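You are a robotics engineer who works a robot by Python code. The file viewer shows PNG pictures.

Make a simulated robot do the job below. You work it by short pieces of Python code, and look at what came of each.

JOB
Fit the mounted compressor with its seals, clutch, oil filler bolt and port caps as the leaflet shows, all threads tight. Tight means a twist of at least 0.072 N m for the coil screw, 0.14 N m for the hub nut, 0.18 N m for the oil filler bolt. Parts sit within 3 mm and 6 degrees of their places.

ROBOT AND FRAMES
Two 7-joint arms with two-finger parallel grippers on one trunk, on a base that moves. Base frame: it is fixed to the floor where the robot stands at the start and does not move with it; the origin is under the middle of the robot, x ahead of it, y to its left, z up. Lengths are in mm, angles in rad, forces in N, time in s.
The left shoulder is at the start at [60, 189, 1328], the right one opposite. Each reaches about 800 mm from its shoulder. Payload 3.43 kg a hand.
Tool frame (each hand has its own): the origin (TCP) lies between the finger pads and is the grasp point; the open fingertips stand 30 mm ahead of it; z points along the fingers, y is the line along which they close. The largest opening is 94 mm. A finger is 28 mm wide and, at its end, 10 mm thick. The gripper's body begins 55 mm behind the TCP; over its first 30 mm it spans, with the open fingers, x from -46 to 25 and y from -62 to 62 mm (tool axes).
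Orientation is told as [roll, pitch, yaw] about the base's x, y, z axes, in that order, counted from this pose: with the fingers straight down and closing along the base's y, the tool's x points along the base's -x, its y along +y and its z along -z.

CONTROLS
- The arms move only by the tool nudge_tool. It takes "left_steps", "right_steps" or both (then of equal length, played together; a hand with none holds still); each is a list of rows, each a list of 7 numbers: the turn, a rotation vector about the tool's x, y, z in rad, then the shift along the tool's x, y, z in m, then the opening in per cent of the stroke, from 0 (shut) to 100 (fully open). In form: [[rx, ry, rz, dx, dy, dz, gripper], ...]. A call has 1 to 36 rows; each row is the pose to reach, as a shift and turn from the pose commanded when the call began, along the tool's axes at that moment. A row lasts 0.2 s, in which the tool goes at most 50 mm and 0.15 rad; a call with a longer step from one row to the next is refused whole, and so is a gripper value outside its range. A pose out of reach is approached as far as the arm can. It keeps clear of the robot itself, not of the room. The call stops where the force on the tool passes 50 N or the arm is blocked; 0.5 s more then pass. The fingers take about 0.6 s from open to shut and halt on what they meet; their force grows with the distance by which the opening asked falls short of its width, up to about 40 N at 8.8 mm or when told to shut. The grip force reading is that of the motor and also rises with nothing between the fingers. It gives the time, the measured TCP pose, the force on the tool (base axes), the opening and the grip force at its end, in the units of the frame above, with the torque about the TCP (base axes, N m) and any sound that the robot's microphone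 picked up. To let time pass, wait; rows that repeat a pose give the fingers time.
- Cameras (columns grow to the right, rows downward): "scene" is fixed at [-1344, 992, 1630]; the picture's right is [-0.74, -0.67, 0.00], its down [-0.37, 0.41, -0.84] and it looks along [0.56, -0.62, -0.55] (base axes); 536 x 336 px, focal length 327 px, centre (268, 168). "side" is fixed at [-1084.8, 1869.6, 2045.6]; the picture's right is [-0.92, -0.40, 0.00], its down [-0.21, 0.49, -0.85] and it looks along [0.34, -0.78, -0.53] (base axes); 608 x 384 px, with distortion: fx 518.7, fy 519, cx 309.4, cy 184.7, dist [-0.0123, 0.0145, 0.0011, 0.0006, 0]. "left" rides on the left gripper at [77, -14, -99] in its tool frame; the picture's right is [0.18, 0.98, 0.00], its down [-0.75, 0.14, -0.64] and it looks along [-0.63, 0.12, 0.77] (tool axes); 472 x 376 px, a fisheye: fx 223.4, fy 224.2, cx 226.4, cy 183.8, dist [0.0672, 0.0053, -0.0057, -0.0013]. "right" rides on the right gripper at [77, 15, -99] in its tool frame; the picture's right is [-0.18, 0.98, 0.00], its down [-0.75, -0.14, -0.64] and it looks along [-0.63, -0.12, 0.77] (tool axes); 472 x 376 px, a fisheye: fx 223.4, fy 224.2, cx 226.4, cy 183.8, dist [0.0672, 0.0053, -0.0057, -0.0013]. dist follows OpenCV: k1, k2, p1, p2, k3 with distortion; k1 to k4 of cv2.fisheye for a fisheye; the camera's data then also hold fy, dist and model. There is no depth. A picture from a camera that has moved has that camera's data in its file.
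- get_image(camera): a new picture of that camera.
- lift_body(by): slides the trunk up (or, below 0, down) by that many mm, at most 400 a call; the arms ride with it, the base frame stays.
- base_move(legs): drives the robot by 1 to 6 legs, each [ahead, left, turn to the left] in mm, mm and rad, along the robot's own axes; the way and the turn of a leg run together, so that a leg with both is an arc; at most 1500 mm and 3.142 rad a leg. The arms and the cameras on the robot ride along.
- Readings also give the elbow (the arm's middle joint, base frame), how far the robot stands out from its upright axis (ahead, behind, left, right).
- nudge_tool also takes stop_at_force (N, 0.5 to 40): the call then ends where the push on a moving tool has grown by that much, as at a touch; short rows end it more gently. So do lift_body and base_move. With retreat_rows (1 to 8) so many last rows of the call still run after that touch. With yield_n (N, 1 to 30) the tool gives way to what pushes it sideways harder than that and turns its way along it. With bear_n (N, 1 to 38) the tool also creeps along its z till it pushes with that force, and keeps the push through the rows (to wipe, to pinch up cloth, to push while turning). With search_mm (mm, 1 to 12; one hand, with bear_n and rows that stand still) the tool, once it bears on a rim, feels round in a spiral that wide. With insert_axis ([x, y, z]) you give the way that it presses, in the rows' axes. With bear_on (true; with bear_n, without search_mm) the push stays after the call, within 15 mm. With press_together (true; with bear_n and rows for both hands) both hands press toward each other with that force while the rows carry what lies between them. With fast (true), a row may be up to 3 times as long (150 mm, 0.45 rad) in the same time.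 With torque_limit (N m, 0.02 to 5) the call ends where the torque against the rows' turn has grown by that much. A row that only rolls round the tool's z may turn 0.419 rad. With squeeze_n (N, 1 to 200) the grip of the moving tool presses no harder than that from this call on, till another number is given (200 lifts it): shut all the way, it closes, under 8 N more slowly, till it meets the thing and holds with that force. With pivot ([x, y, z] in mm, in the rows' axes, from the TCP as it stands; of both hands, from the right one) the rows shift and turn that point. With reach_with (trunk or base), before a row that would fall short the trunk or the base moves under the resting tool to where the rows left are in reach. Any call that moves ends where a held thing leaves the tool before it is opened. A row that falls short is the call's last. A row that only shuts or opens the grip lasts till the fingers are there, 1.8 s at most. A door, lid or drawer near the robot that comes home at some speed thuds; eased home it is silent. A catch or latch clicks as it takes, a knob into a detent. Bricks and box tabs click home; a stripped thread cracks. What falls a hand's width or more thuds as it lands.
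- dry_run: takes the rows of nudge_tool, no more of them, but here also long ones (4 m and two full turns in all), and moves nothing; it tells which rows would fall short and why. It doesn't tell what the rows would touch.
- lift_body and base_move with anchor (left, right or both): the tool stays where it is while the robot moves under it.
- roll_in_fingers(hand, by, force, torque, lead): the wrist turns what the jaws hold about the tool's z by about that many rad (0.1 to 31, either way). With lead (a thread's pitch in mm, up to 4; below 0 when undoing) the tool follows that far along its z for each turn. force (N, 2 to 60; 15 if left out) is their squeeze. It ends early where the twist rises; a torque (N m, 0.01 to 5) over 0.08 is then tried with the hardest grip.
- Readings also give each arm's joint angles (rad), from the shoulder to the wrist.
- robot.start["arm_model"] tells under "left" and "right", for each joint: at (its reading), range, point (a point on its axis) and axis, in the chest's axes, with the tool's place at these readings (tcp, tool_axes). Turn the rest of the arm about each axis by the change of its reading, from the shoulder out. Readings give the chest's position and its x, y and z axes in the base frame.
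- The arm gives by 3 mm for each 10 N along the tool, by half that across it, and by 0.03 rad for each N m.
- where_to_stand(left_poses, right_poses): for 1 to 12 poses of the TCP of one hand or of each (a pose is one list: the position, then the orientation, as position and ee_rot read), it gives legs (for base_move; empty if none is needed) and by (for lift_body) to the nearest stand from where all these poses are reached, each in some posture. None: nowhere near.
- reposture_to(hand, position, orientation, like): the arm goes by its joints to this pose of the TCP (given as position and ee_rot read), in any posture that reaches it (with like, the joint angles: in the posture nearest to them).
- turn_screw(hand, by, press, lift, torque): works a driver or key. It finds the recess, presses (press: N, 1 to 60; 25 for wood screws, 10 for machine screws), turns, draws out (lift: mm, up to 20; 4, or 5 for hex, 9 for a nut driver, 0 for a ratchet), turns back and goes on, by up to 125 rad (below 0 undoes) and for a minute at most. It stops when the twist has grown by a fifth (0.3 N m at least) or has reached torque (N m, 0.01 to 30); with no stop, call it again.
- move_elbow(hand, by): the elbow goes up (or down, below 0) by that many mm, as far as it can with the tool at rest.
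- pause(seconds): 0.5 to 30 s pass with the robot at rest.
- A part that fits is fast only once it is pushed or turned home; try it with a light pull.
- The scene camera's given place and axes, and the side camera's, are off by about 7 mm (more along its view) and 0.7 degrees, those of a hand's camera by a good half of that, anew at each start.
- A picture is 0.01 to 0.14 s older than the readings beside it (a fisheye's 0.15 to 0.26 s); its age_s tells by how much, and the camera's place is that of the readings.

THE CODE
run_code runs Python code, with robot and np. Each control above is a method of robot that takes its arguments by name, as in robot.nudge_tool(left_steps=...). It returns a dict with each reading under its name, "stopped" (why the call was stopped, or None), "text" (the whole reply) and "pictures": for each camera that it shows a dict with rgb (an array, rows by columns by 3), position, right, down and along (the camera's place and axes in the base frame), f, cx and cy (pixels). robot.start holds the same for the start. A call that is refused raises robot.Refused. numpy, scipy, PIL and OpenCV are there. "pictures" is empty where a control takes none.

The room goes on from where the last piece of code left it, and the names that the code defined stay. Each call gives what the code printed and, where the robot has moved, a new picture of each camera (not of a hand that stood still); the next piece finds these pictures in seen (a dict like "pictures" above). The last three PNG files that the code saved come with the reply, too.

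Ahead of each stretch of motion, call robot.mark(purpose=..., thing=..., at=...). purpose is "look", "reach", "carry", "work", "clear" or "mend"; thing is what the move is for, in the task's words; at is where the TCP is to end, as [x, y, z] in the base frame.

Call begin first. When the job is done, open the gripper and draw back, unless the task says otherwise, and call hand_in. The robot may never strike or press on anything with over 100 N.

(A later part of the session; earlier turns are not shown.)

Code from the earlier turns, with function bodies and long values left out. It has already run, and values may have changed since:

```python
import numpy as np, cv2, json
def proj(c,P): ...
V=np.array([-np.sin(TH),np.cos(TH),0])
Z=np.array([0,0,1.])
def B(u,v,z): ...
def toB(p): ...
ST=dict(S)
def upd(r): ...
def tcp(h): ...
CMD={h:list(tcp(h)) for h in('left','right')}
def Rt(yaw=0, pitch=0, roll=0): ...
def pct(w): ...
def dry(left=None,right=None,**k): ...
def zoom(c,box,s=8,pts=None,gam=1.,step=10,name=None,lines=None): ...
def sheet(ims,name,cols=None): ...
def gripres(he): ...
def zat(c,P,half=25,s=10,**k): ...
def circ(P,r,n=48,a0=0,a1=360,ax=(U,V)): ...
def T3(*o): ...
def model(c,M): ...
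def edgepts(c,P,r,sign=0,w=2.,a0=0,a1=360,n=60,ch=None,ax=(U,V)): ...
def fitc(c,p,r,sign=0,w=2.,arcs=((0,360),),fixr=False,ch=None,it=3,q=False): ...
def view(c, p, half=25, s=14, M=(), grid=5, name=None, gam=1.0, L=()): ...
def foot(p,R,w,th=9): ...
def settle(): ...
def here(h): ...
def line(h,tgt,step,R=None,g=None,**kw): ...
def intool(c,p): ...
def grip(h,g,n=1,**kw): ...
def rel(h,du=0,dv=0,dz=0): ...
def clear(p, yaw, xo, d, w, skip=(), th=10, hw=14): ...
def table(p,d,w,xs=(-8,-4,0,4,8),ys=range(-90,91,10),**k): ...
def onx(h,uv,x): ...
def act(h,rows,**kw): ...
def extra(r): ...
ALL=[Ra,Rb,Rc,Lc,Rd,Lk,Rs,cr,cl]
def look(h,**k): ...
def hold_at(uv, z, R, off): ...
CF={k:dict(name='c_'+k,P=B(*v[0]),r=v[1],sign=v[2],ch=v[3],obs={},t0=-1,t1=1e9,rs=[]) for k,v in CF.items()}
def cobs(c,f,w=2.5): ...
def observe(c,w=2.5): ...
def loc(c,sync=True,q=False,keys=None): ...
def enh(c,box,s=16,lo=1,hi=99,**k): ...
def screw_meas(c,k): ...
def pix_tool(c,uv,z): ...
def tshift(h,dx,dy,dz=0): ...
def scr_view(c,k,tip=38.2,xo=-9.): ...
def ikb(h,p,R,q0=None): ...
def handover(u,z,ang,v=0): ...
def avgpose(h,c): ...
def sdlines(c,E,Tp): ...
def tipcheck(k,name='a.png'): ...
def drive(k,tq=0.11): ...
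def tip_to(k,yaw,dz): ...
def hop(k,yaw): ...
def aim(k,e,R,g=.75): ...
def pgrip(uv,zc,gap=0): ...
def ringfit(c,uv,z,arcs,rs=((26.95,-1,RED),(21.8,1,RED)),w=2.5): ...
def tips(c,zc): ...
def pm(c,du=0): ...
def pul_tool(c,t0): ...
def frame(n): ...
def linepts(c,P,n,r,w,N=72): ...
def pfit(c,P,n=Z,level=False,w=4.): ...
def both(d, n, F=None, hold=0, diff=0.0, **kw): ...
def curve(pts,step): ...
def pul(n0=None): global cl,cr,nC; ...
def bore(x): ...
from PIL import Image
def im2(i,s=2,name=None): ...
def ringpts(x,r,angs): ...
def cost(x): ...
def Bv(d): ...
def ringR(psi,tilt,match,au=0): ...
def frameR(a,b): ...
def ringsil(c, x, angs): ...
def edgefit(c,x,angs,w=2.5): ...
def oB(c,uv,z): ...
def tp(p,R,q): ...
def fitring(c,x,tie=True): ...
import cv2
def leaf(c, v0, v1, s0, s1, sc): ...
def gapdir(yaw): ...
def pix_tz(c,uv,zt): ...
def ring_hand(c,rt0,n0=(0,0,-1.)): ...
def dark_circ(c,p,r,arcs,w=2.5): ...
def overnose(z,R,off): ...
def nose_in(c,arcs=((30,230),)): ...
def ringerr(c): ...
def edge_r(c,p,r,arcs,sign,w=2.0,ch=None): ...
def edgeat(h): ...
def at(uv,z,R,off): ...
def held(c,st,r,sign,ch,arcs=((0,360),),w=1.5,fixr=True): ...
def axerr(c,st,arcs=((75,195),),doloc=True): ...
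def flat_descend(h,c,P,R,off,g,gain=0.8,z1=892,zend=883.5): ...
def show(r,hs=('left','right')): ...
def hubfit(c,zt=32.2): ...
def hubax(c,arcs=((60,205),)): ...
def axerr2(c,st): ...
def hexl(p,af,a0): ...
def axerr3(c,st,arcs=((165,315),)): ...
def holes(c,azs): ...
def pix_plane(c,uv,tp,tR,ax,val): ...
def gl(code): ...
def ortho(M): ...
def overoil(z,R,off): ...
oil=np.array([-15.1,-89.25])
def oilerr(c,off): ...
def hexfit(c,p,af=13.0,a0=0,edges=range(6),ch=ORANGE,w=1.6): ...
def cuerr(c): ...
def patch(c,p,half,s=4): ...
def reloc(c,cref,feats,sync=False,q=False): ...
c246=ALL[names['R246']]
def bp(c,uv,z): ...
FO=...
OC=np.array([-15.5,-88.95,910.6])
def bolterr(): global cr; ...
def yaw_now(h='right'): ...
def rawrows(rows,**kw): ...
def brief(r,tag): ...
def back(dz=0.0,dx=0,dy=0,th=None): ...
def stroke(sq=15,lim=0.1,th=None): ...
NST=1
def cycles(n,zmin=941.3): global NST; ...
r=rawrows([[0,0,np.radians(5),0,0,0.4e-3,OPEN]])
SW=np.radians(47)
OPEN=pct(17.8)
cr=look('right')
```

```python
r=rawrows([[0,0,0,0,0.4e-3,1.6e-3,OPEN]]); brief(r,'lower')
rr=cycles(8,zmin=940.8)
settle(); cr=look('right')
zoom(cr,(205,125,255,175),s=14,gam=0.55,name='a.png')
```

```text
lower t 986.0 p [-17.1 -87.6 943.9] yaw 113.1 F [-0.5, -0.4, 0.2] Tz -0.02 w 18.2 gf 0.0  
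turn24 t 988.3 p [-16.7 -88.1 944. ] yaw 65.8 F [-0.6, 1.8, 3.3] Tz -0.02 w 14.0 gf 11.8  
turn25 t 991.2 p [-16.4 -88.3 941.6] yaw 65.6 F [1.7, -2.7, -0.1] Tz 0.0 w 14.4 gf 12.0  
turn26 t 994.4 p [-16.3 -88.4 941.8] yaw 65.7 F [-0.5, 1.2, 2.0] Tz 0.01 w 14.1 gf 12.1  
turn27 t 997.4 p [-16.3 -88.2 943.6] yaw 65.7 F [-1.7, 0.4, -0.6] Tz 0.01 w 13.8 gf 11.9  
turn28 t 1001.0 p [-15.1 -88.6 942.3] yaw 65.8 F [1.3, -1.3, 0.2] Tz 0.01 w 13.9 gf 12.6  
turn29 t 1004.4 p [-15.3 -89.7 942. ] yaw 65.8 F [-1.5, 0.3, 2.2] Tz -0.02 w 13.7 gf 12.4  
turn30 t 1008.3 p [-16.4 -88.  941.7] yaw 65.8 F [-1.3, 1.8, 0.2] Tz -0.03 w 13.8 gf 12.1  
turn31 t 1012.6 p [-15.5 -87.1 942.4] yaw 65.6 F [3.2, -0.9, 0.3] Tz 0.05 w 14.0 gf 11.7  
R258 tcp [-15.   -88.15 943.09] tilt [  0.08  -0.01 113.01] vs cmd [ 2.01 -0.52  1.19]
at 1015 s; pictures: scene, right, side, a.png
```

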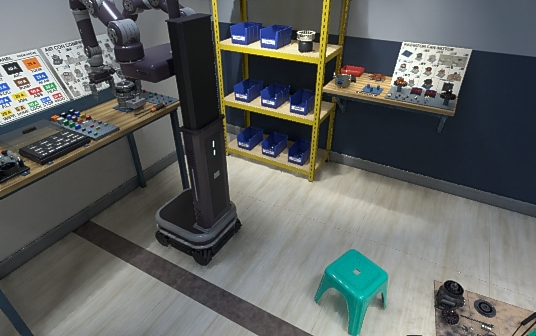

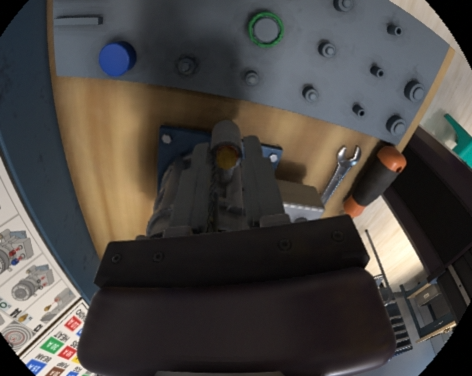

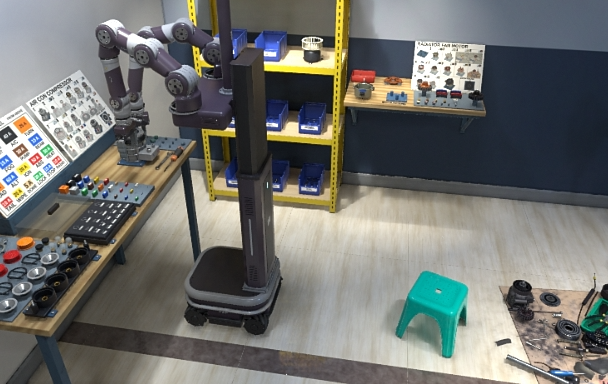

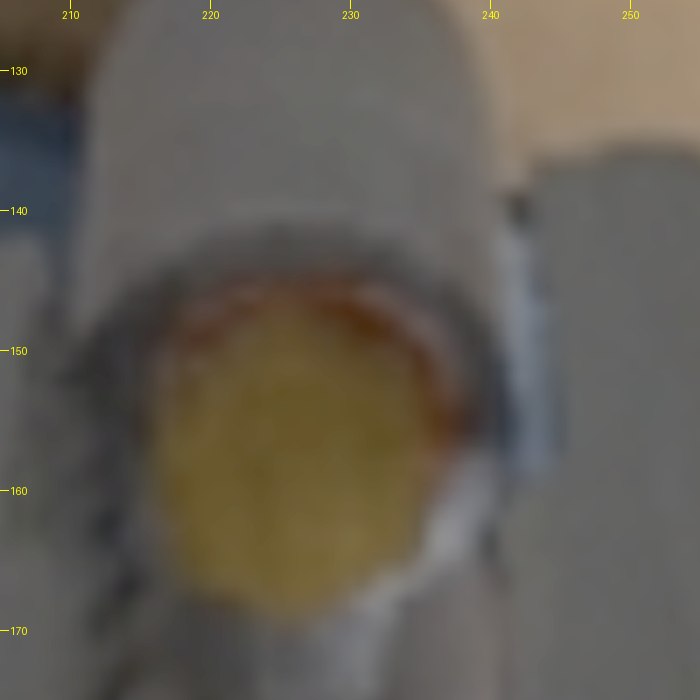

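```python
names={c['name']:i for i,c in enumerate(ALL)}
ims=[]
for nm in ('R254','R255','R256','R257','R258'):
    c=ALL[names[nm]]
    if nm in('R254','R255','R258'): reloc(c,c246,FO)
    A_=patch(c,(OC[0],OC[1],916.6),14,s=16)[::-1,::-1]
    g_=A_[...,0]*0.6+A_[...,1]*0.4-A_[...,2]
    v_=A_.mean(2); lo,hi=np.percentile(v_,[2,99])
    ims.append(Image.fromarray(np.clip((A_-lo*0.8)/(hi-lo*0.8)*230,0,255).astype(np.uint8)))
sheet(ims,'a.png',cols=3)
print(ST['right_grip_width'])
```

```text
reloc 7 d [-0.4  -1.32 -0.34] [-0.6  2.2 -0.2] px 0.16 tcp [-16.75 -88.57 945.75]
reloc 7 d [-1.03 -1.27 -0.25] [ 0.3  3.9 -0.6] px 0.16 tcp [-16.23 -89.65 945.74]
reloc 7 d [-1.8  -2.12 -1.93] [-1.6  0.2 -0.8] px 0.17 tcp [-17.24 -89.8  941.16]
19.6
at 1015 s; pictures: a.png
```

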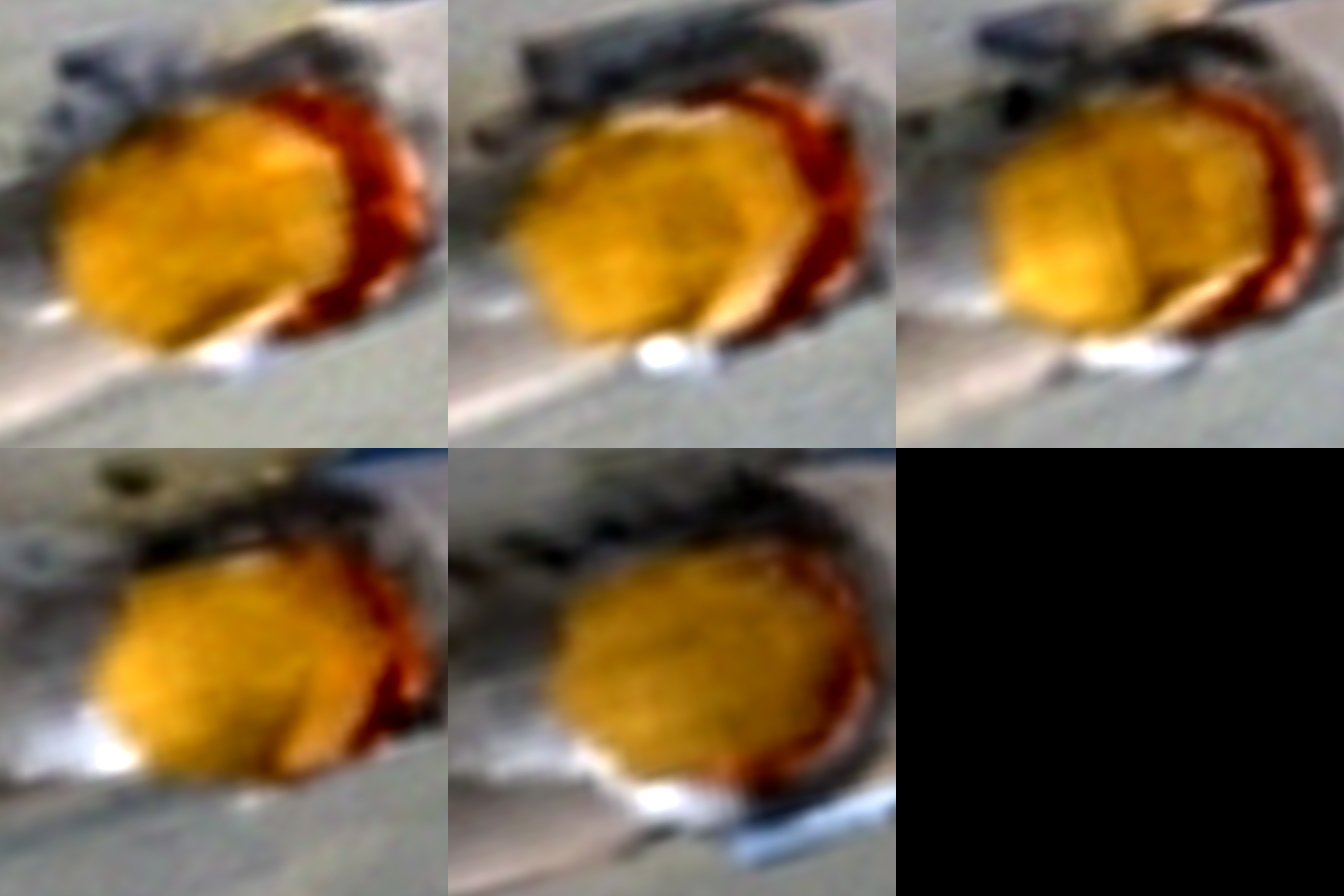

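```python
R=CMD['right'][1]; dv=R.T@Bv((1.1,0.4,1.2))
r=rawrows([[0,0,0,dv[0]*1e-3,dv[1]*1e-3,dv[2]*1e-3,OPEN]]*2); brief(r,'centre')
def slow(sq,lim,n=10,th=None):
    th=SW if th is None else th
    rows=[[0,0,0,0,0,0,0]]*2+[[0,0,th*k/n,0,0,0.1e-3*k/n,0] for k in range(1,n+1)]
    r=rawrows(rows,squeeze_n=sq,torque_limit=lim); return r
r=slow(35,0.15); brief(r,'slow')
```

```text
centre t 1016.2 p [-14.2 -87.6 943.8] yaw 112.9 F [0.6, -1.3, 0.0] Tz -0.05 w 17.8 gf 0.1  
slow t 1017.7 p [-14.6 -88.  944.1] yaw 109.4 F [-1.2, 0.2, -0.2] Tz -0.07 w 13.3 gf 32.8 stopped in row 5 (right hand): the torque grew by the amount asked; the commanded pose is now the measured one
at 1018 s; pictures: scene, right, side
```

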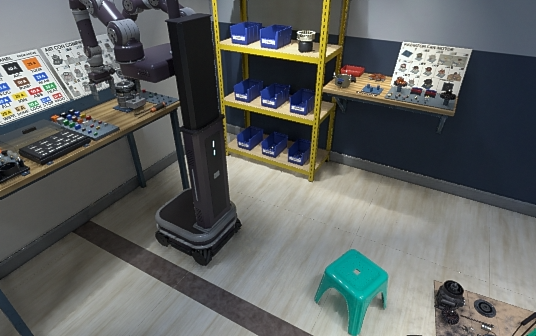

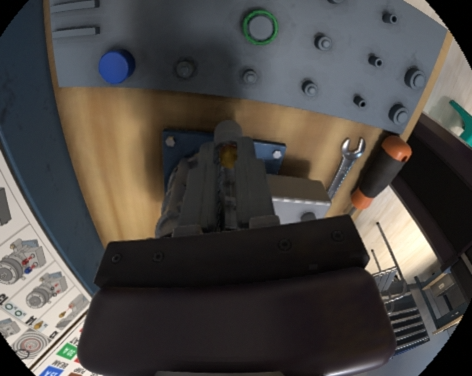

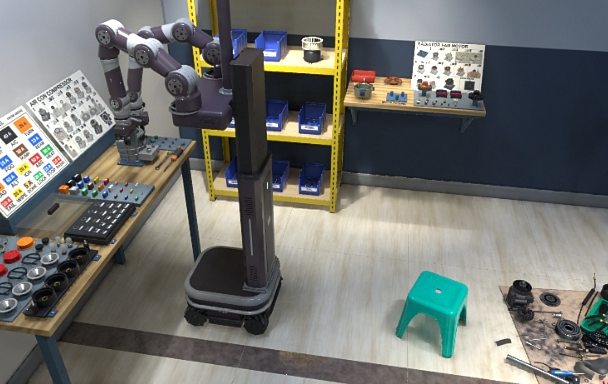

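```python
T0=np.mean([upd(robot.pause(seconds=0.5)) and 0 or ST['right_torque'][2] for _ in range(1)]); print('T0',T0)
rows=[[0,0,0,0,0,0,0]]+[[0,0,0.03*k,0,0,0,0] for k in range(1,23)]
r=rawrows(rows,squeeze_n=200,torque_limit=0.27-min(T0,0.1)); brief(r,'tight')
```

```text
T0 -0.01
tight t 1025.1 p [-14.5 -86.4 944. ] yaw 72.2 F [-0.5, 0.3, -0.4] Tz 0.12 w 13.4 gf 32.2
at 1025 s; pictures: scene, right, side
```

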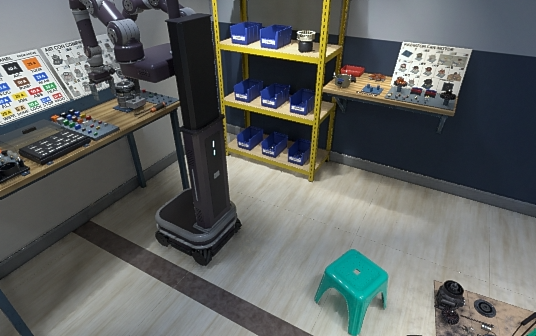

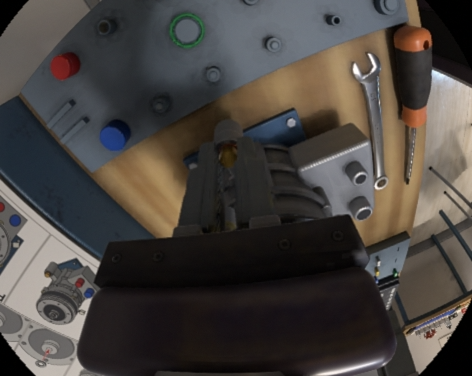

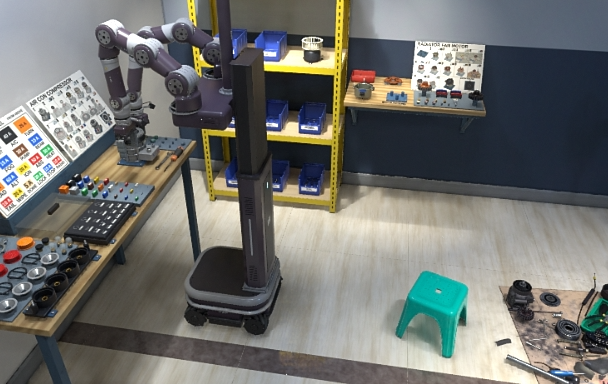

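```python
cr=look('right'); reloc(cr,c246,FO)
def enh2(c,box=(212,138,244,172),s=18):
    A_=cv2.resize(c['rgb'][box[1]:box[3],box[0]:box[2]].astype(np.float32),None,fx=s,fy=s,interpolation=cv2.INTER_CUBIC)
    lo,hi=np.percentile(A_.mean(2),[2,99]); return Image.fromarray(np.clip((A_-lo*0.7)/(hi-lo*0.7)*220,0,255).astype(np.uint8))
sheet([enh2(ALL[names['R258']]),enh2(cr)],'a.png',cols=2)
Ts=[]
for _ in range(6):
    pic=robot.get_image(camera='side'); Ts.append(pic.get('right_torque'))
print(Ts, pic.keys())
```

```text
R259 tcp [-15.2  -89.25 943.51] tilt [ 0.46  0.28 72.14] vs cmd [-0.74 -2.86 -0.49]
reloc 8 d [-0.2   0.41 -0.93] [-0.3 -2.9 17.6] px 0.28 tcp [-15.3  -88.8  942.59]
[None, None, None, None, None, None] dict_keys(['stopped', 'text', 'taken', 'pictures'])
at 1025 s; pictures: a.png
```

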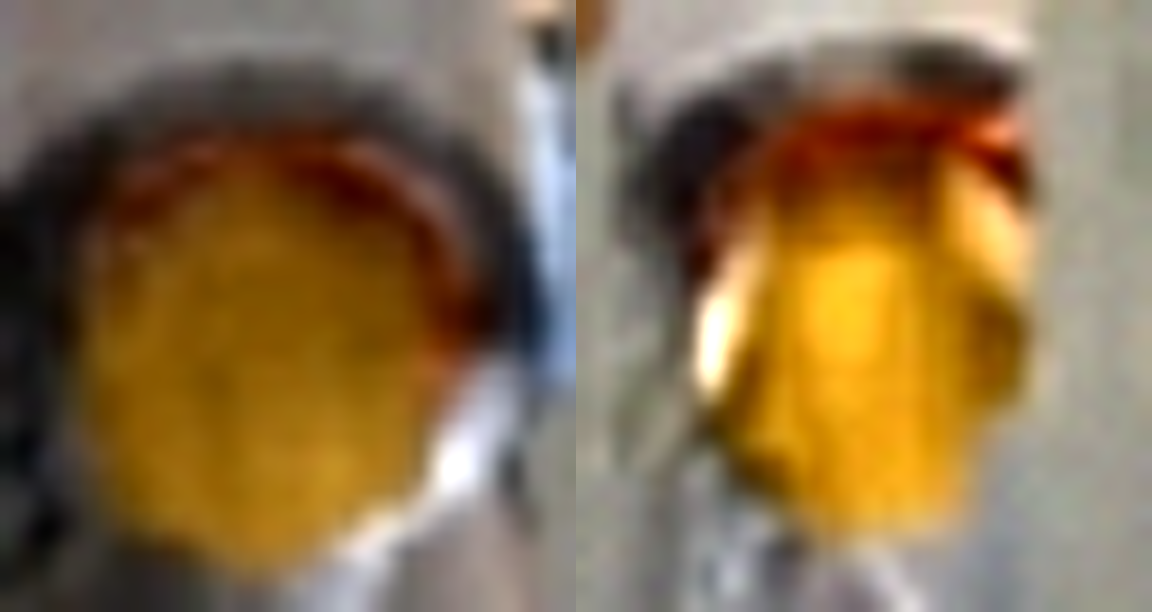

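```python
robot.mark(purpose='work',thing='oil filler bolt',at=list(B(oil[0],oil[1],942.5)))
r=back(dz=0.5,th=np.radians(39)); brief(r,'back')
r=rawrows([[0,0,0,0,0,0,0]]*3,squeeze_n=200); brief(r,'grip')
rows=[[0,0,0.025*k,0,0,0,0] for k in range(1,13)]
r=rawrows(rows,torque_limit=0.22); brief(r,'tight')
```

```text
back t 1026.5 p [-15.5 -88.5 943.6] yaw 111.0 F [-0.6, 0.3, -0.2] Tz 0.01 w 17.7 gf 0.1  
grip t 1027.6 p [-15.3 -88.2 943.6] yaw 111.0 F [1.7, -1.2, 0.3] Tz 0.04 w 13.4 gf 40.7  
tight t 1032.3 p [-15.8 -88.5 943.5] yaw 94.0 F [1.7, -2.6, -0.4] Tz 0.17 w 12.7 gf 40.0
at 1032 s; pictures: scene, right, side
```

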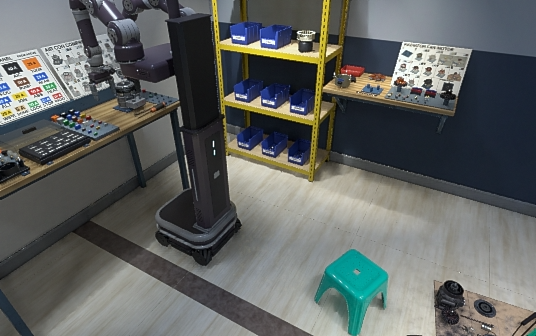

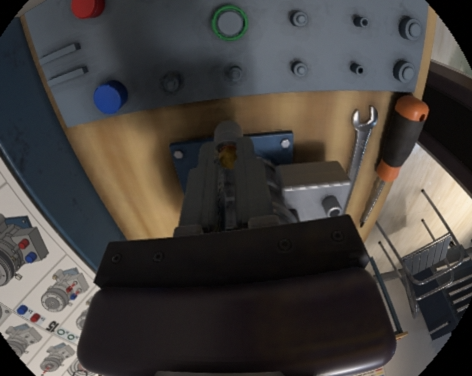

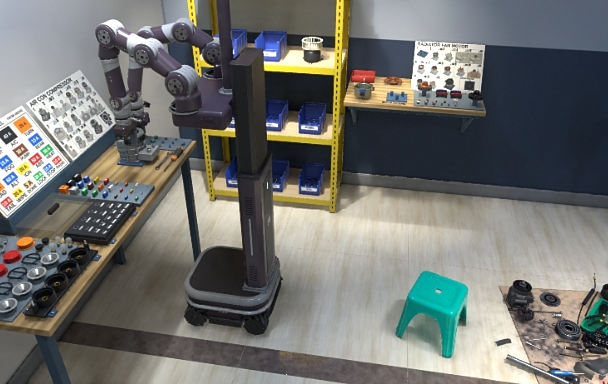

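```python
for k in range(8):
    r=rawrows([[0,0,0.025,0,0,0,0],[0,0,0.05,0,0,0,0]]); brief(r,'step')
    if r['right_torque'][2]>=0.25: break
cr=look('right'); 
sheet([enh2(ALL[-2]),enh2(cr)],'a.png',cols=2)
```

```text
step t 1033.0 p [-15.6 -88.5 943.5] yaw 90.9 F [-1.1, -3.0, 0.2] Tz 0.08 w 13.3 gf 39.9  
step t 1033.6 p [-15.6 -88.5 943.5] yaw 88.2 F [-1.9, -0.3, -0.2] Tz 0.16 w 13.4 gf 40.4  
step t 1034.3 p [-15.7 -88.6 943.5] yaw 85.2 F [-1.8, -1.0, 0.6] Tz 0.14 w 13.4 gf 40.2  
step t 1034.9 p [-15.6 -88.2 943.5] yaw 82.6 F [-1.0, -3.5, 2.7] Tz 0.21 w 13.4 gf 40.7  
step t 1035.5 p [-15.8 -88.  943.5] yaw 79.6 F [-2.2, -1.7, 2.9] Tz 0.21 w 13.3 gf 40.1  
step t 1036.1 p [-15.8 -88.2 942.5] yaw 77.0 F [-1.4, -2.2, 2.2] Tz 0.19 w 13.2 gf 40.2  
step t 1036.7 p [-15.8 -88.1 942.5] yaw 73.7 F [-1.8, -0.2, -0.7] Tz 0.15 w 13.2 gf 39.8  
step t 1037.4 p [-15.8 -88.  942.5] yaw 71.2 F [1.0, -1.4, 1.4] Tz 0.15 w 13.9 gf 40.0  
R260 tcp [-15.01 -89.52 943.02] tilt [ 0.04  0.65 71.31] vs cmd [ 0.77 -1.49  0.52]
at 1037 s; pictures: scene, right, side, a.png
```

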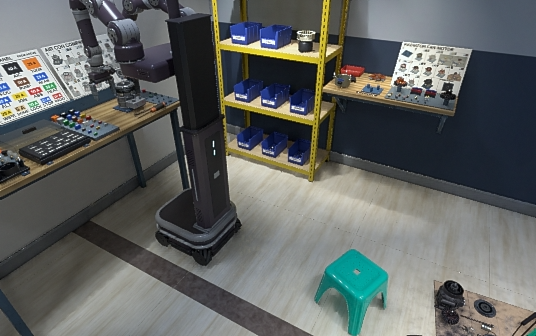

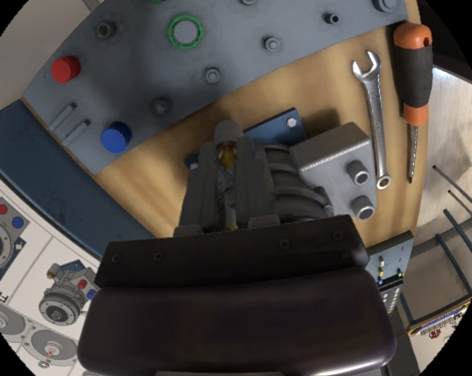

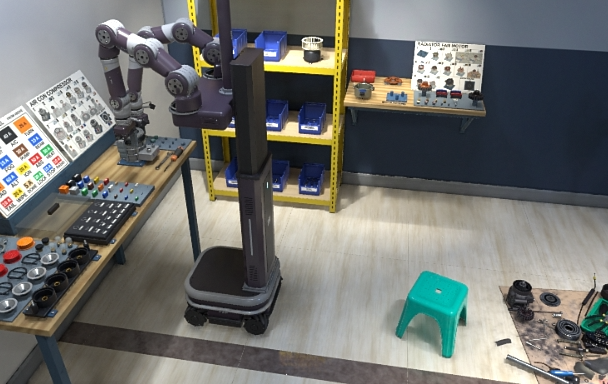

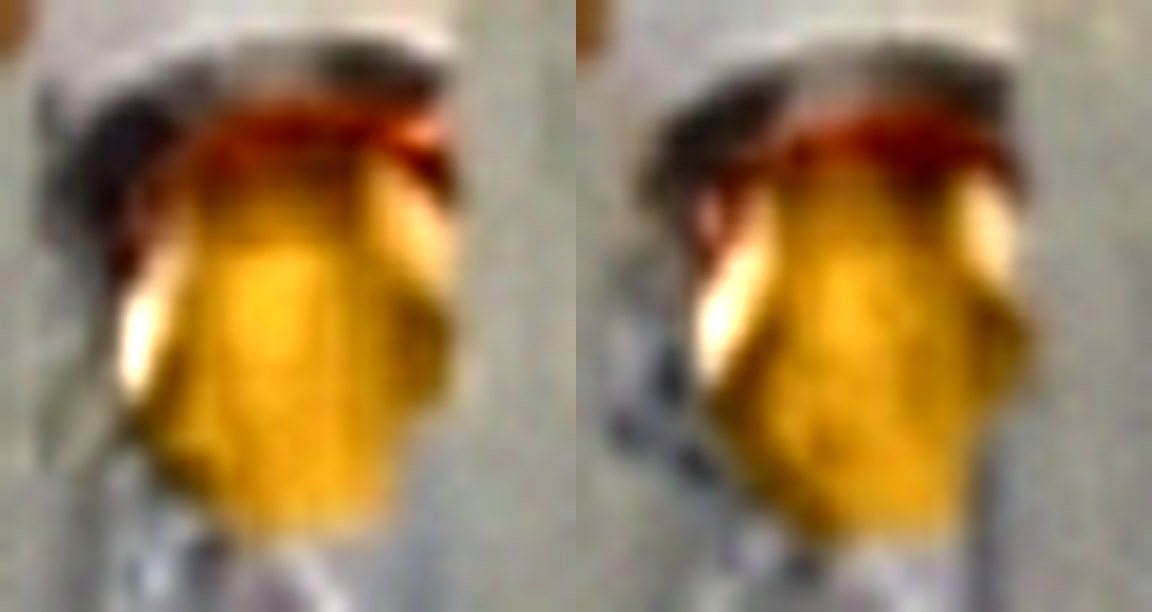

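```python
r=back(dz=0.0,th=np.radians(40)); brief(r,'back')
settle(); cA=look('right'); reloc(cA,c246,FO)
r=rawrows([[0,0,0,0,0,0,0]]*3,squeeze_n=200); brief(r,'grip')
rows=[[0,0,0.09*k,0,0,0,0] for k in range(1,9)]
r=rawrows(rows,torque_limit=0.25); brief(r,'tight')
cB=look('right')
sheet([enh2(ALL[names['R258']]),enh2(cA),enh2(cB)],'a.png',cols=3)
```

```text
back t 1038.8 p [-15.6 -88.1 942.1] yaw 110.8 F [-0.3, -0.1, 0.7] Tz -0.01 w 17.5 gf 0.0  
R261 tcp [-15.57 -89.22 942.64] tilt [  0.37   0.12 110.69] vs cmd [ 0.02 -1.14  0.54]
reloc 7 d [ 0.2   0.27 -0.61] [-0.2  1.3 -0.4] px 0.14 tcp [-15.31 -89.   942.03]
grip t 1040.2 p [-15.7 -88.2 942.1] yaw 110.6 F [-1.8, -0.1, 0.6] Tz 0.04 w 13.1 gf 39.7  
tight t 1043.3 p [-15.8 -88.6 942.1] yaw 69.7 F [-1.7, -1.1, -0.1] Tz 0.17 w 13.4 gf 40.6  
R262 tcp [-14.61 -89.92 942.38] tilt [ 0.26  0.42 69.67] vs cmd [ 1.2  -1.28  0.28]
at 1043 s; pictures: scene, side, a.png
```

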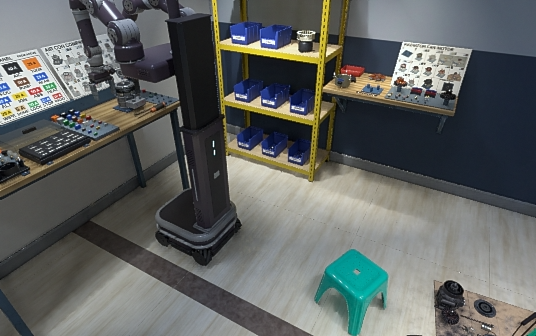

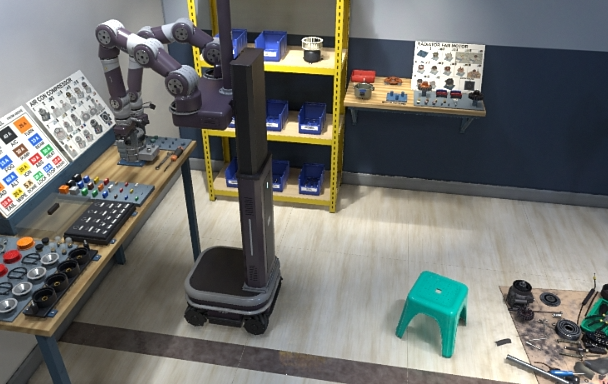

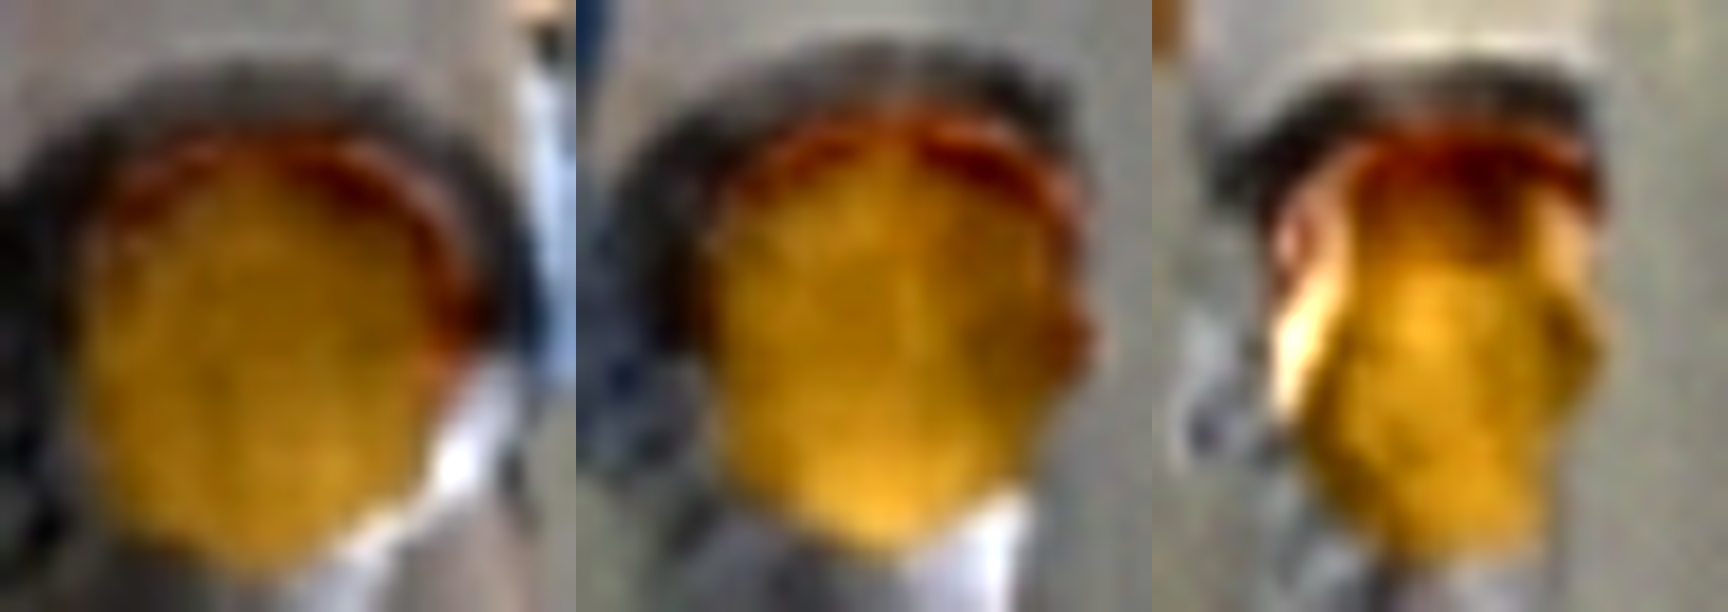

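```python
names={c['name']:i for i,c in enumerate(ALL)}
def bestleaf(v,s,k=6):
    P7=B(188+s*d_l[0],v,919+s*d_l[2]); L=[]
    for i,c in enumerate(ALL):
        uv=np.array(proj(c,P7)).ravel(); dd=np.linalg.norm(np.array(c['position'])-P7)
        hid=(uv[1]>215 and 70<uv[0]<385) if c['h']=='right' else (uv[1]>215 and 30<uv[0]<400)
        if 22<uv[0]<450 and 20<uv[1]<356 and np.hypot(uv[0]-226,uv[1]-184)<240 and not hid: L.append((round(dd),i,c['name']))
    L.sort(); return L[:k]
d_l=np.array([149,0,268.]); d_l/=np.linalg.norm(d_l)
ims=[]
for v,s in ((-120,150),(-190,150),(178,52),(178,245)):
    L=bestleaf(v,s,12); print(L)
    for l in (L[0],L[len(L)//2],L[-1]): ims.append(leaf(ALL[l[1]],v-55,v+55,s-58,s+58,3.5))
sheet(ims,'a.png',cols=3)
view(ALL[names['R262']],(-157,-10,852),half=110,s=4.5,name='b.png',grid=20)
```

```text
[(340, 57, 'R99'), (365, 53, 'R95'), (369, 51, 'R93'), (369, 189, 'R231'), (375, 191, 'R233'), (384, 65, 'R107'), (403, 36, 'R78'), (406, 67, 'R109'), (431, 47, 'R89'), (435, 49, 'R91'), (471, 74, 'L116'), (473, 35, 'L77')]
[(369, 53, 'R95'), (373, 51, 'R93'), (375, 57, 'R99'), (433, 65, 'R107'), (468, 47, 'R89'), (512, 74, 'L116'), (515, 35, 'L77'), (515, 38, 'L80'), (545, 73, 'L115'), (597, 44, 'L86'), (597, 46, 'L88'), (597, 48, 'L90')]
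[(366, 69, 'R111'), (380, 2, 'R14'), (381, 63, 'R105'), (390, 61, 'R103'), (400, 23, 'R65'), (412, 211, 'R254'), (412, 213, 'R256'), (413, 212, 'R255'), (417, 214, 'R257'), (417, 215, 'R258'), (418, 218, 'R261'), (516, 7, 'R46')]
[(265, 28, 'R70'), (266, 29, 'R71'), (267, 30, 'R72'), (293, 187, 'R229')]
at 1043 s; pictures: a.png, b.png
```

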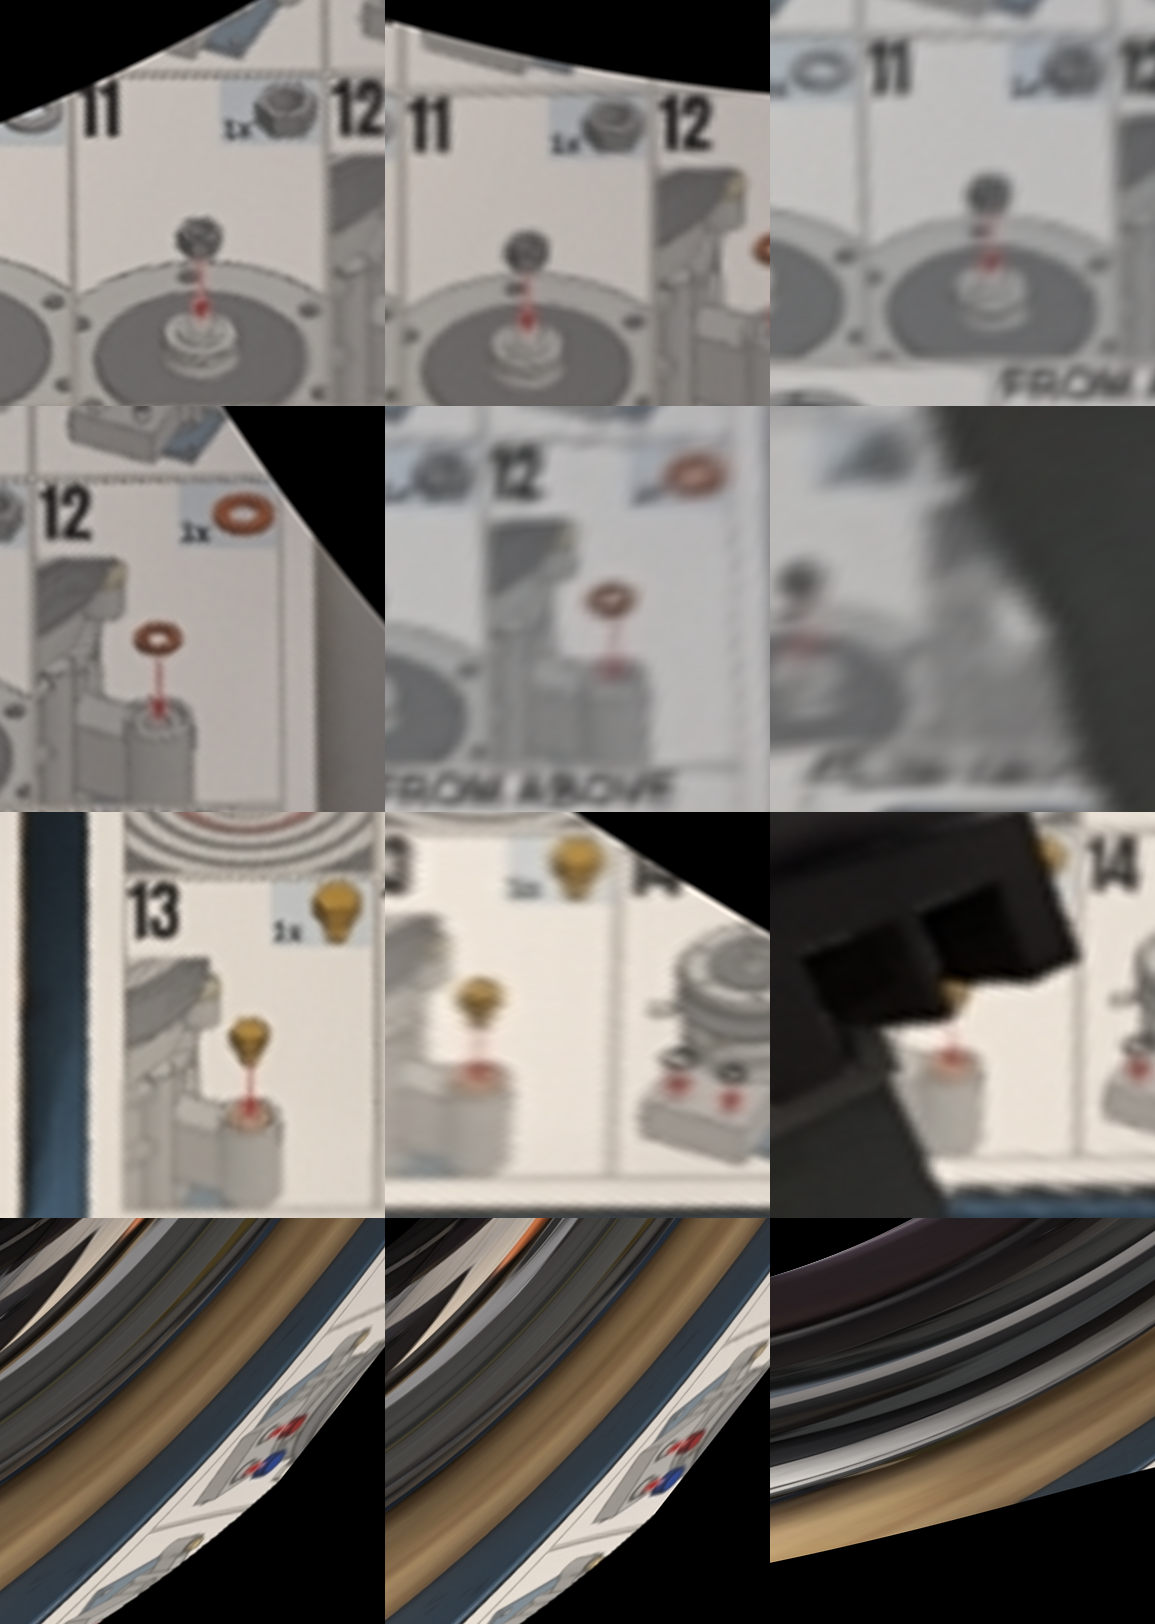

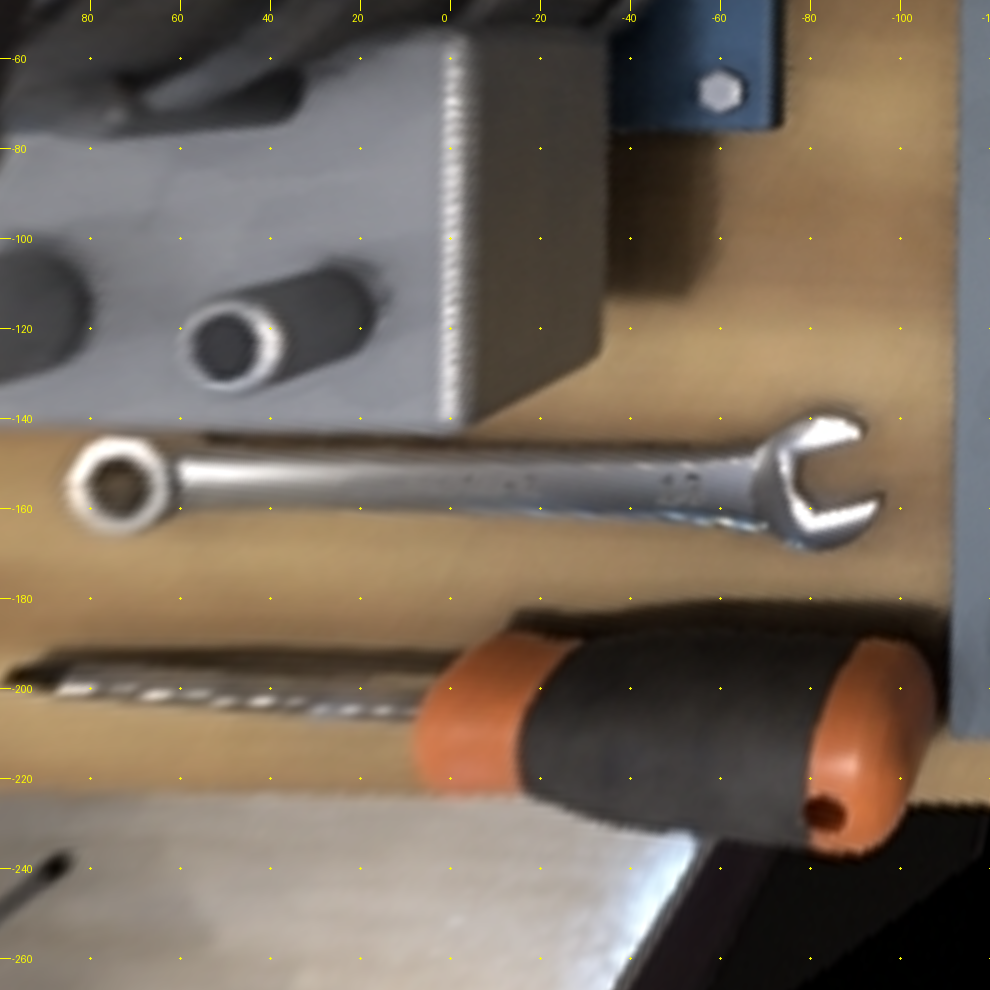

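```python
cl=look('left'); loc(cl)
c21=ALL[names['R221']]; c61=ALL[names['R261']]
ims=[view(c,(-155,73,857.7),half=20,s=12,gam=0.8) for c in (cl,ALL[names['R211']],ALL[names['R224']])]
ims+=[view(c,(-153,-80,855),half=20,s=12,gam=0.8) for c in (c21,ALL[names['R169']],ALL[names['R211']])]
sheet(ims,'a.png',cols=3)
for c in (cl,ALL[names['R211']],ALL[names['R224']],c21,ALL[names['R169']]): print(c['name'],np.round(toB(c['position'])))
ims=[view(c,(-155,0,855),half=30,s=8,gam=0.8) for c in (cl,ALL[names['R211']],ALL[names['R224']])]
sheet(ims,'b.png',cols=3)
RSp=Rt(-90)
p,R=CMD['right']
RW=[(p+Z*12-V*8,R,pct(20)),(B(-28,-132,975),Rt(55),pct(22)),(B(-110,-110,1000),Rt(-20),pct(22)),(B(-153,-25,980),Rt(-82),pct(22)),(B(-155,0,915),RSp,pct(22))]
LW=[(B(-100,215,1022),Rt(0),100)]
dry(right=RW,left=LW,n=26)
```

```text
L263 tcp [-101.53  177.76 1022.3 ] tilt [-0.   -0.08 -0.1 ] vs cmd [-0.88 -0.33  0.42]
loc ['portL', 'portR', 'psL', 'spring'] d [0.5  0.19 0.5 ] px 0.07 tcp [-101.03  177.95 1022.8 ]
L263 [-178.  167. 1117.]
R211 [ -58.   62. 1153.]
R224 [ -69.  -72. 1156.]
R221 [ -79. -205. 1015.]
R169 [-177. -195.  990.]
26 rows; every row is in reach
at 1043 s; pictures: scene, side, a.png, b.png
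```

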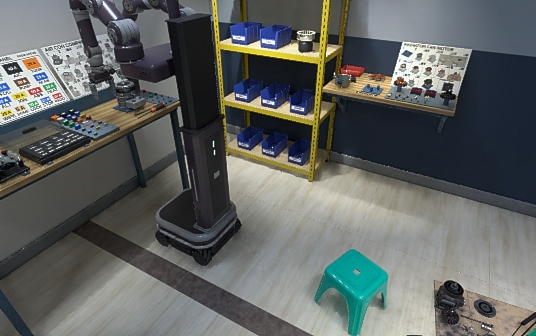

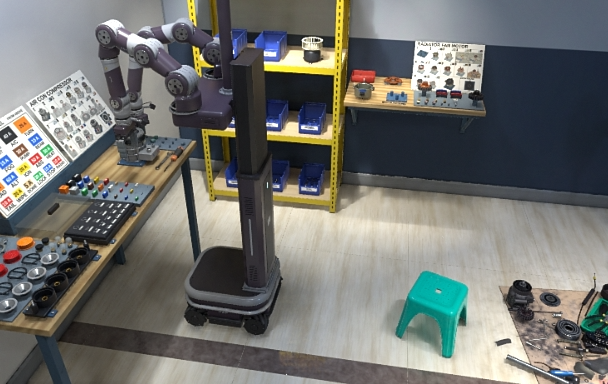

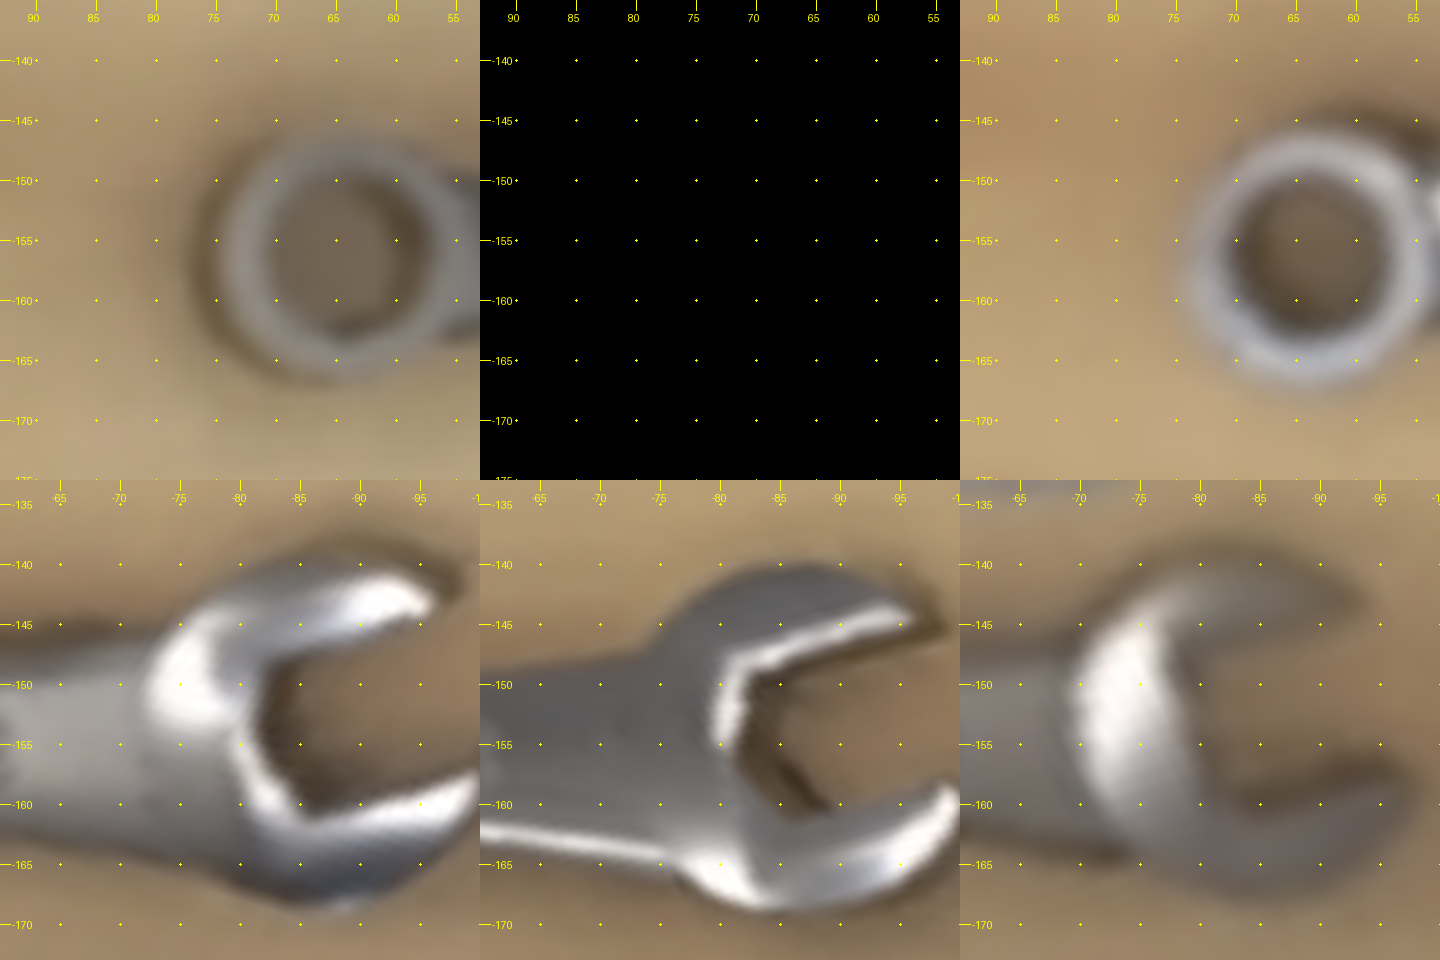

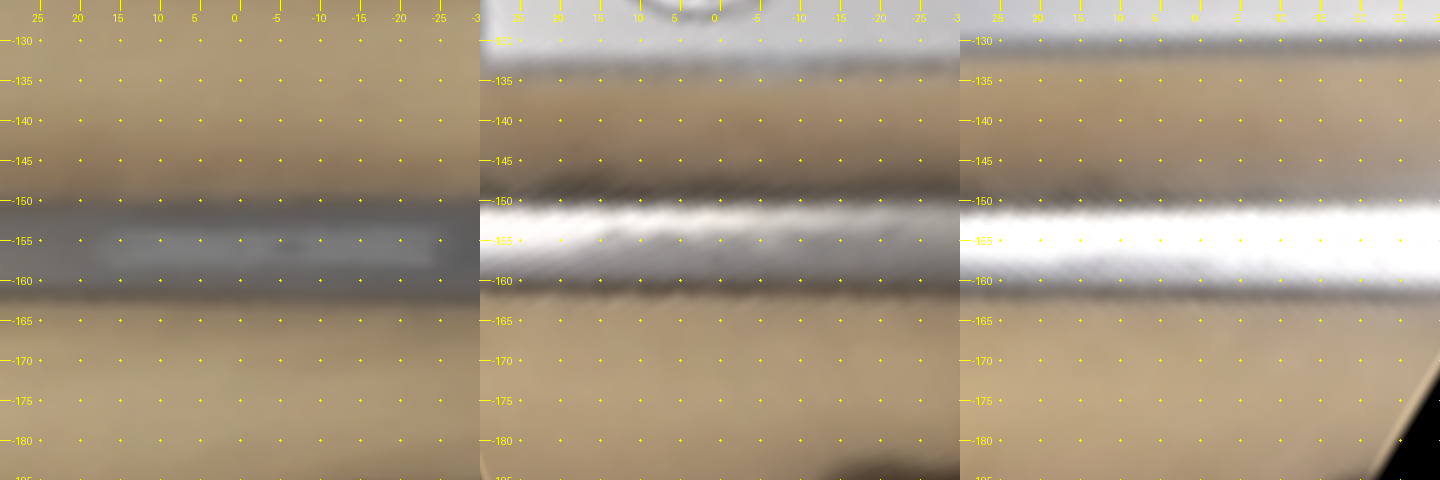

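```python
print(CF.keys())
print(toB(tcp('right')[0]))
```

```text
dict_keys(['portL', 'portR', 'oil', 'psL', 'psR', 'spring', 'lugF', 'lugL', 'lugR', 'tabF', 'tabL', 'tabR', 'oL', 'oS', 'coil', 'd1', 'd2'])
[-15.82 -88.64 942.1 ]
at 1043 s; pictures: none, as the robot has not moved
```

```python
from PIL import Image
for k in ['scene','side']:
    r=robot.get_image(camera=k)
    pic=r['pictures'][k]
    Image.fromarray(pic['rgb']).resize((pic['rgb'].shape[1]*2,pic['rgb'].shape[0]*2),Image.LANCZOS).save(k+'_now.png')
print(len(ALL))
import os; print(sorted(os.listdir('.'))[:300])
```

```text
221
['.link', '.mark', '.new', '.shown', 'a.png', 'b.png', 'c.png', 'now.json', 'pics', 'printed.txt', 'scene_now.png', 'side_now.png']
at 1043 s; pictures: scene_now.png, side_now.png
```

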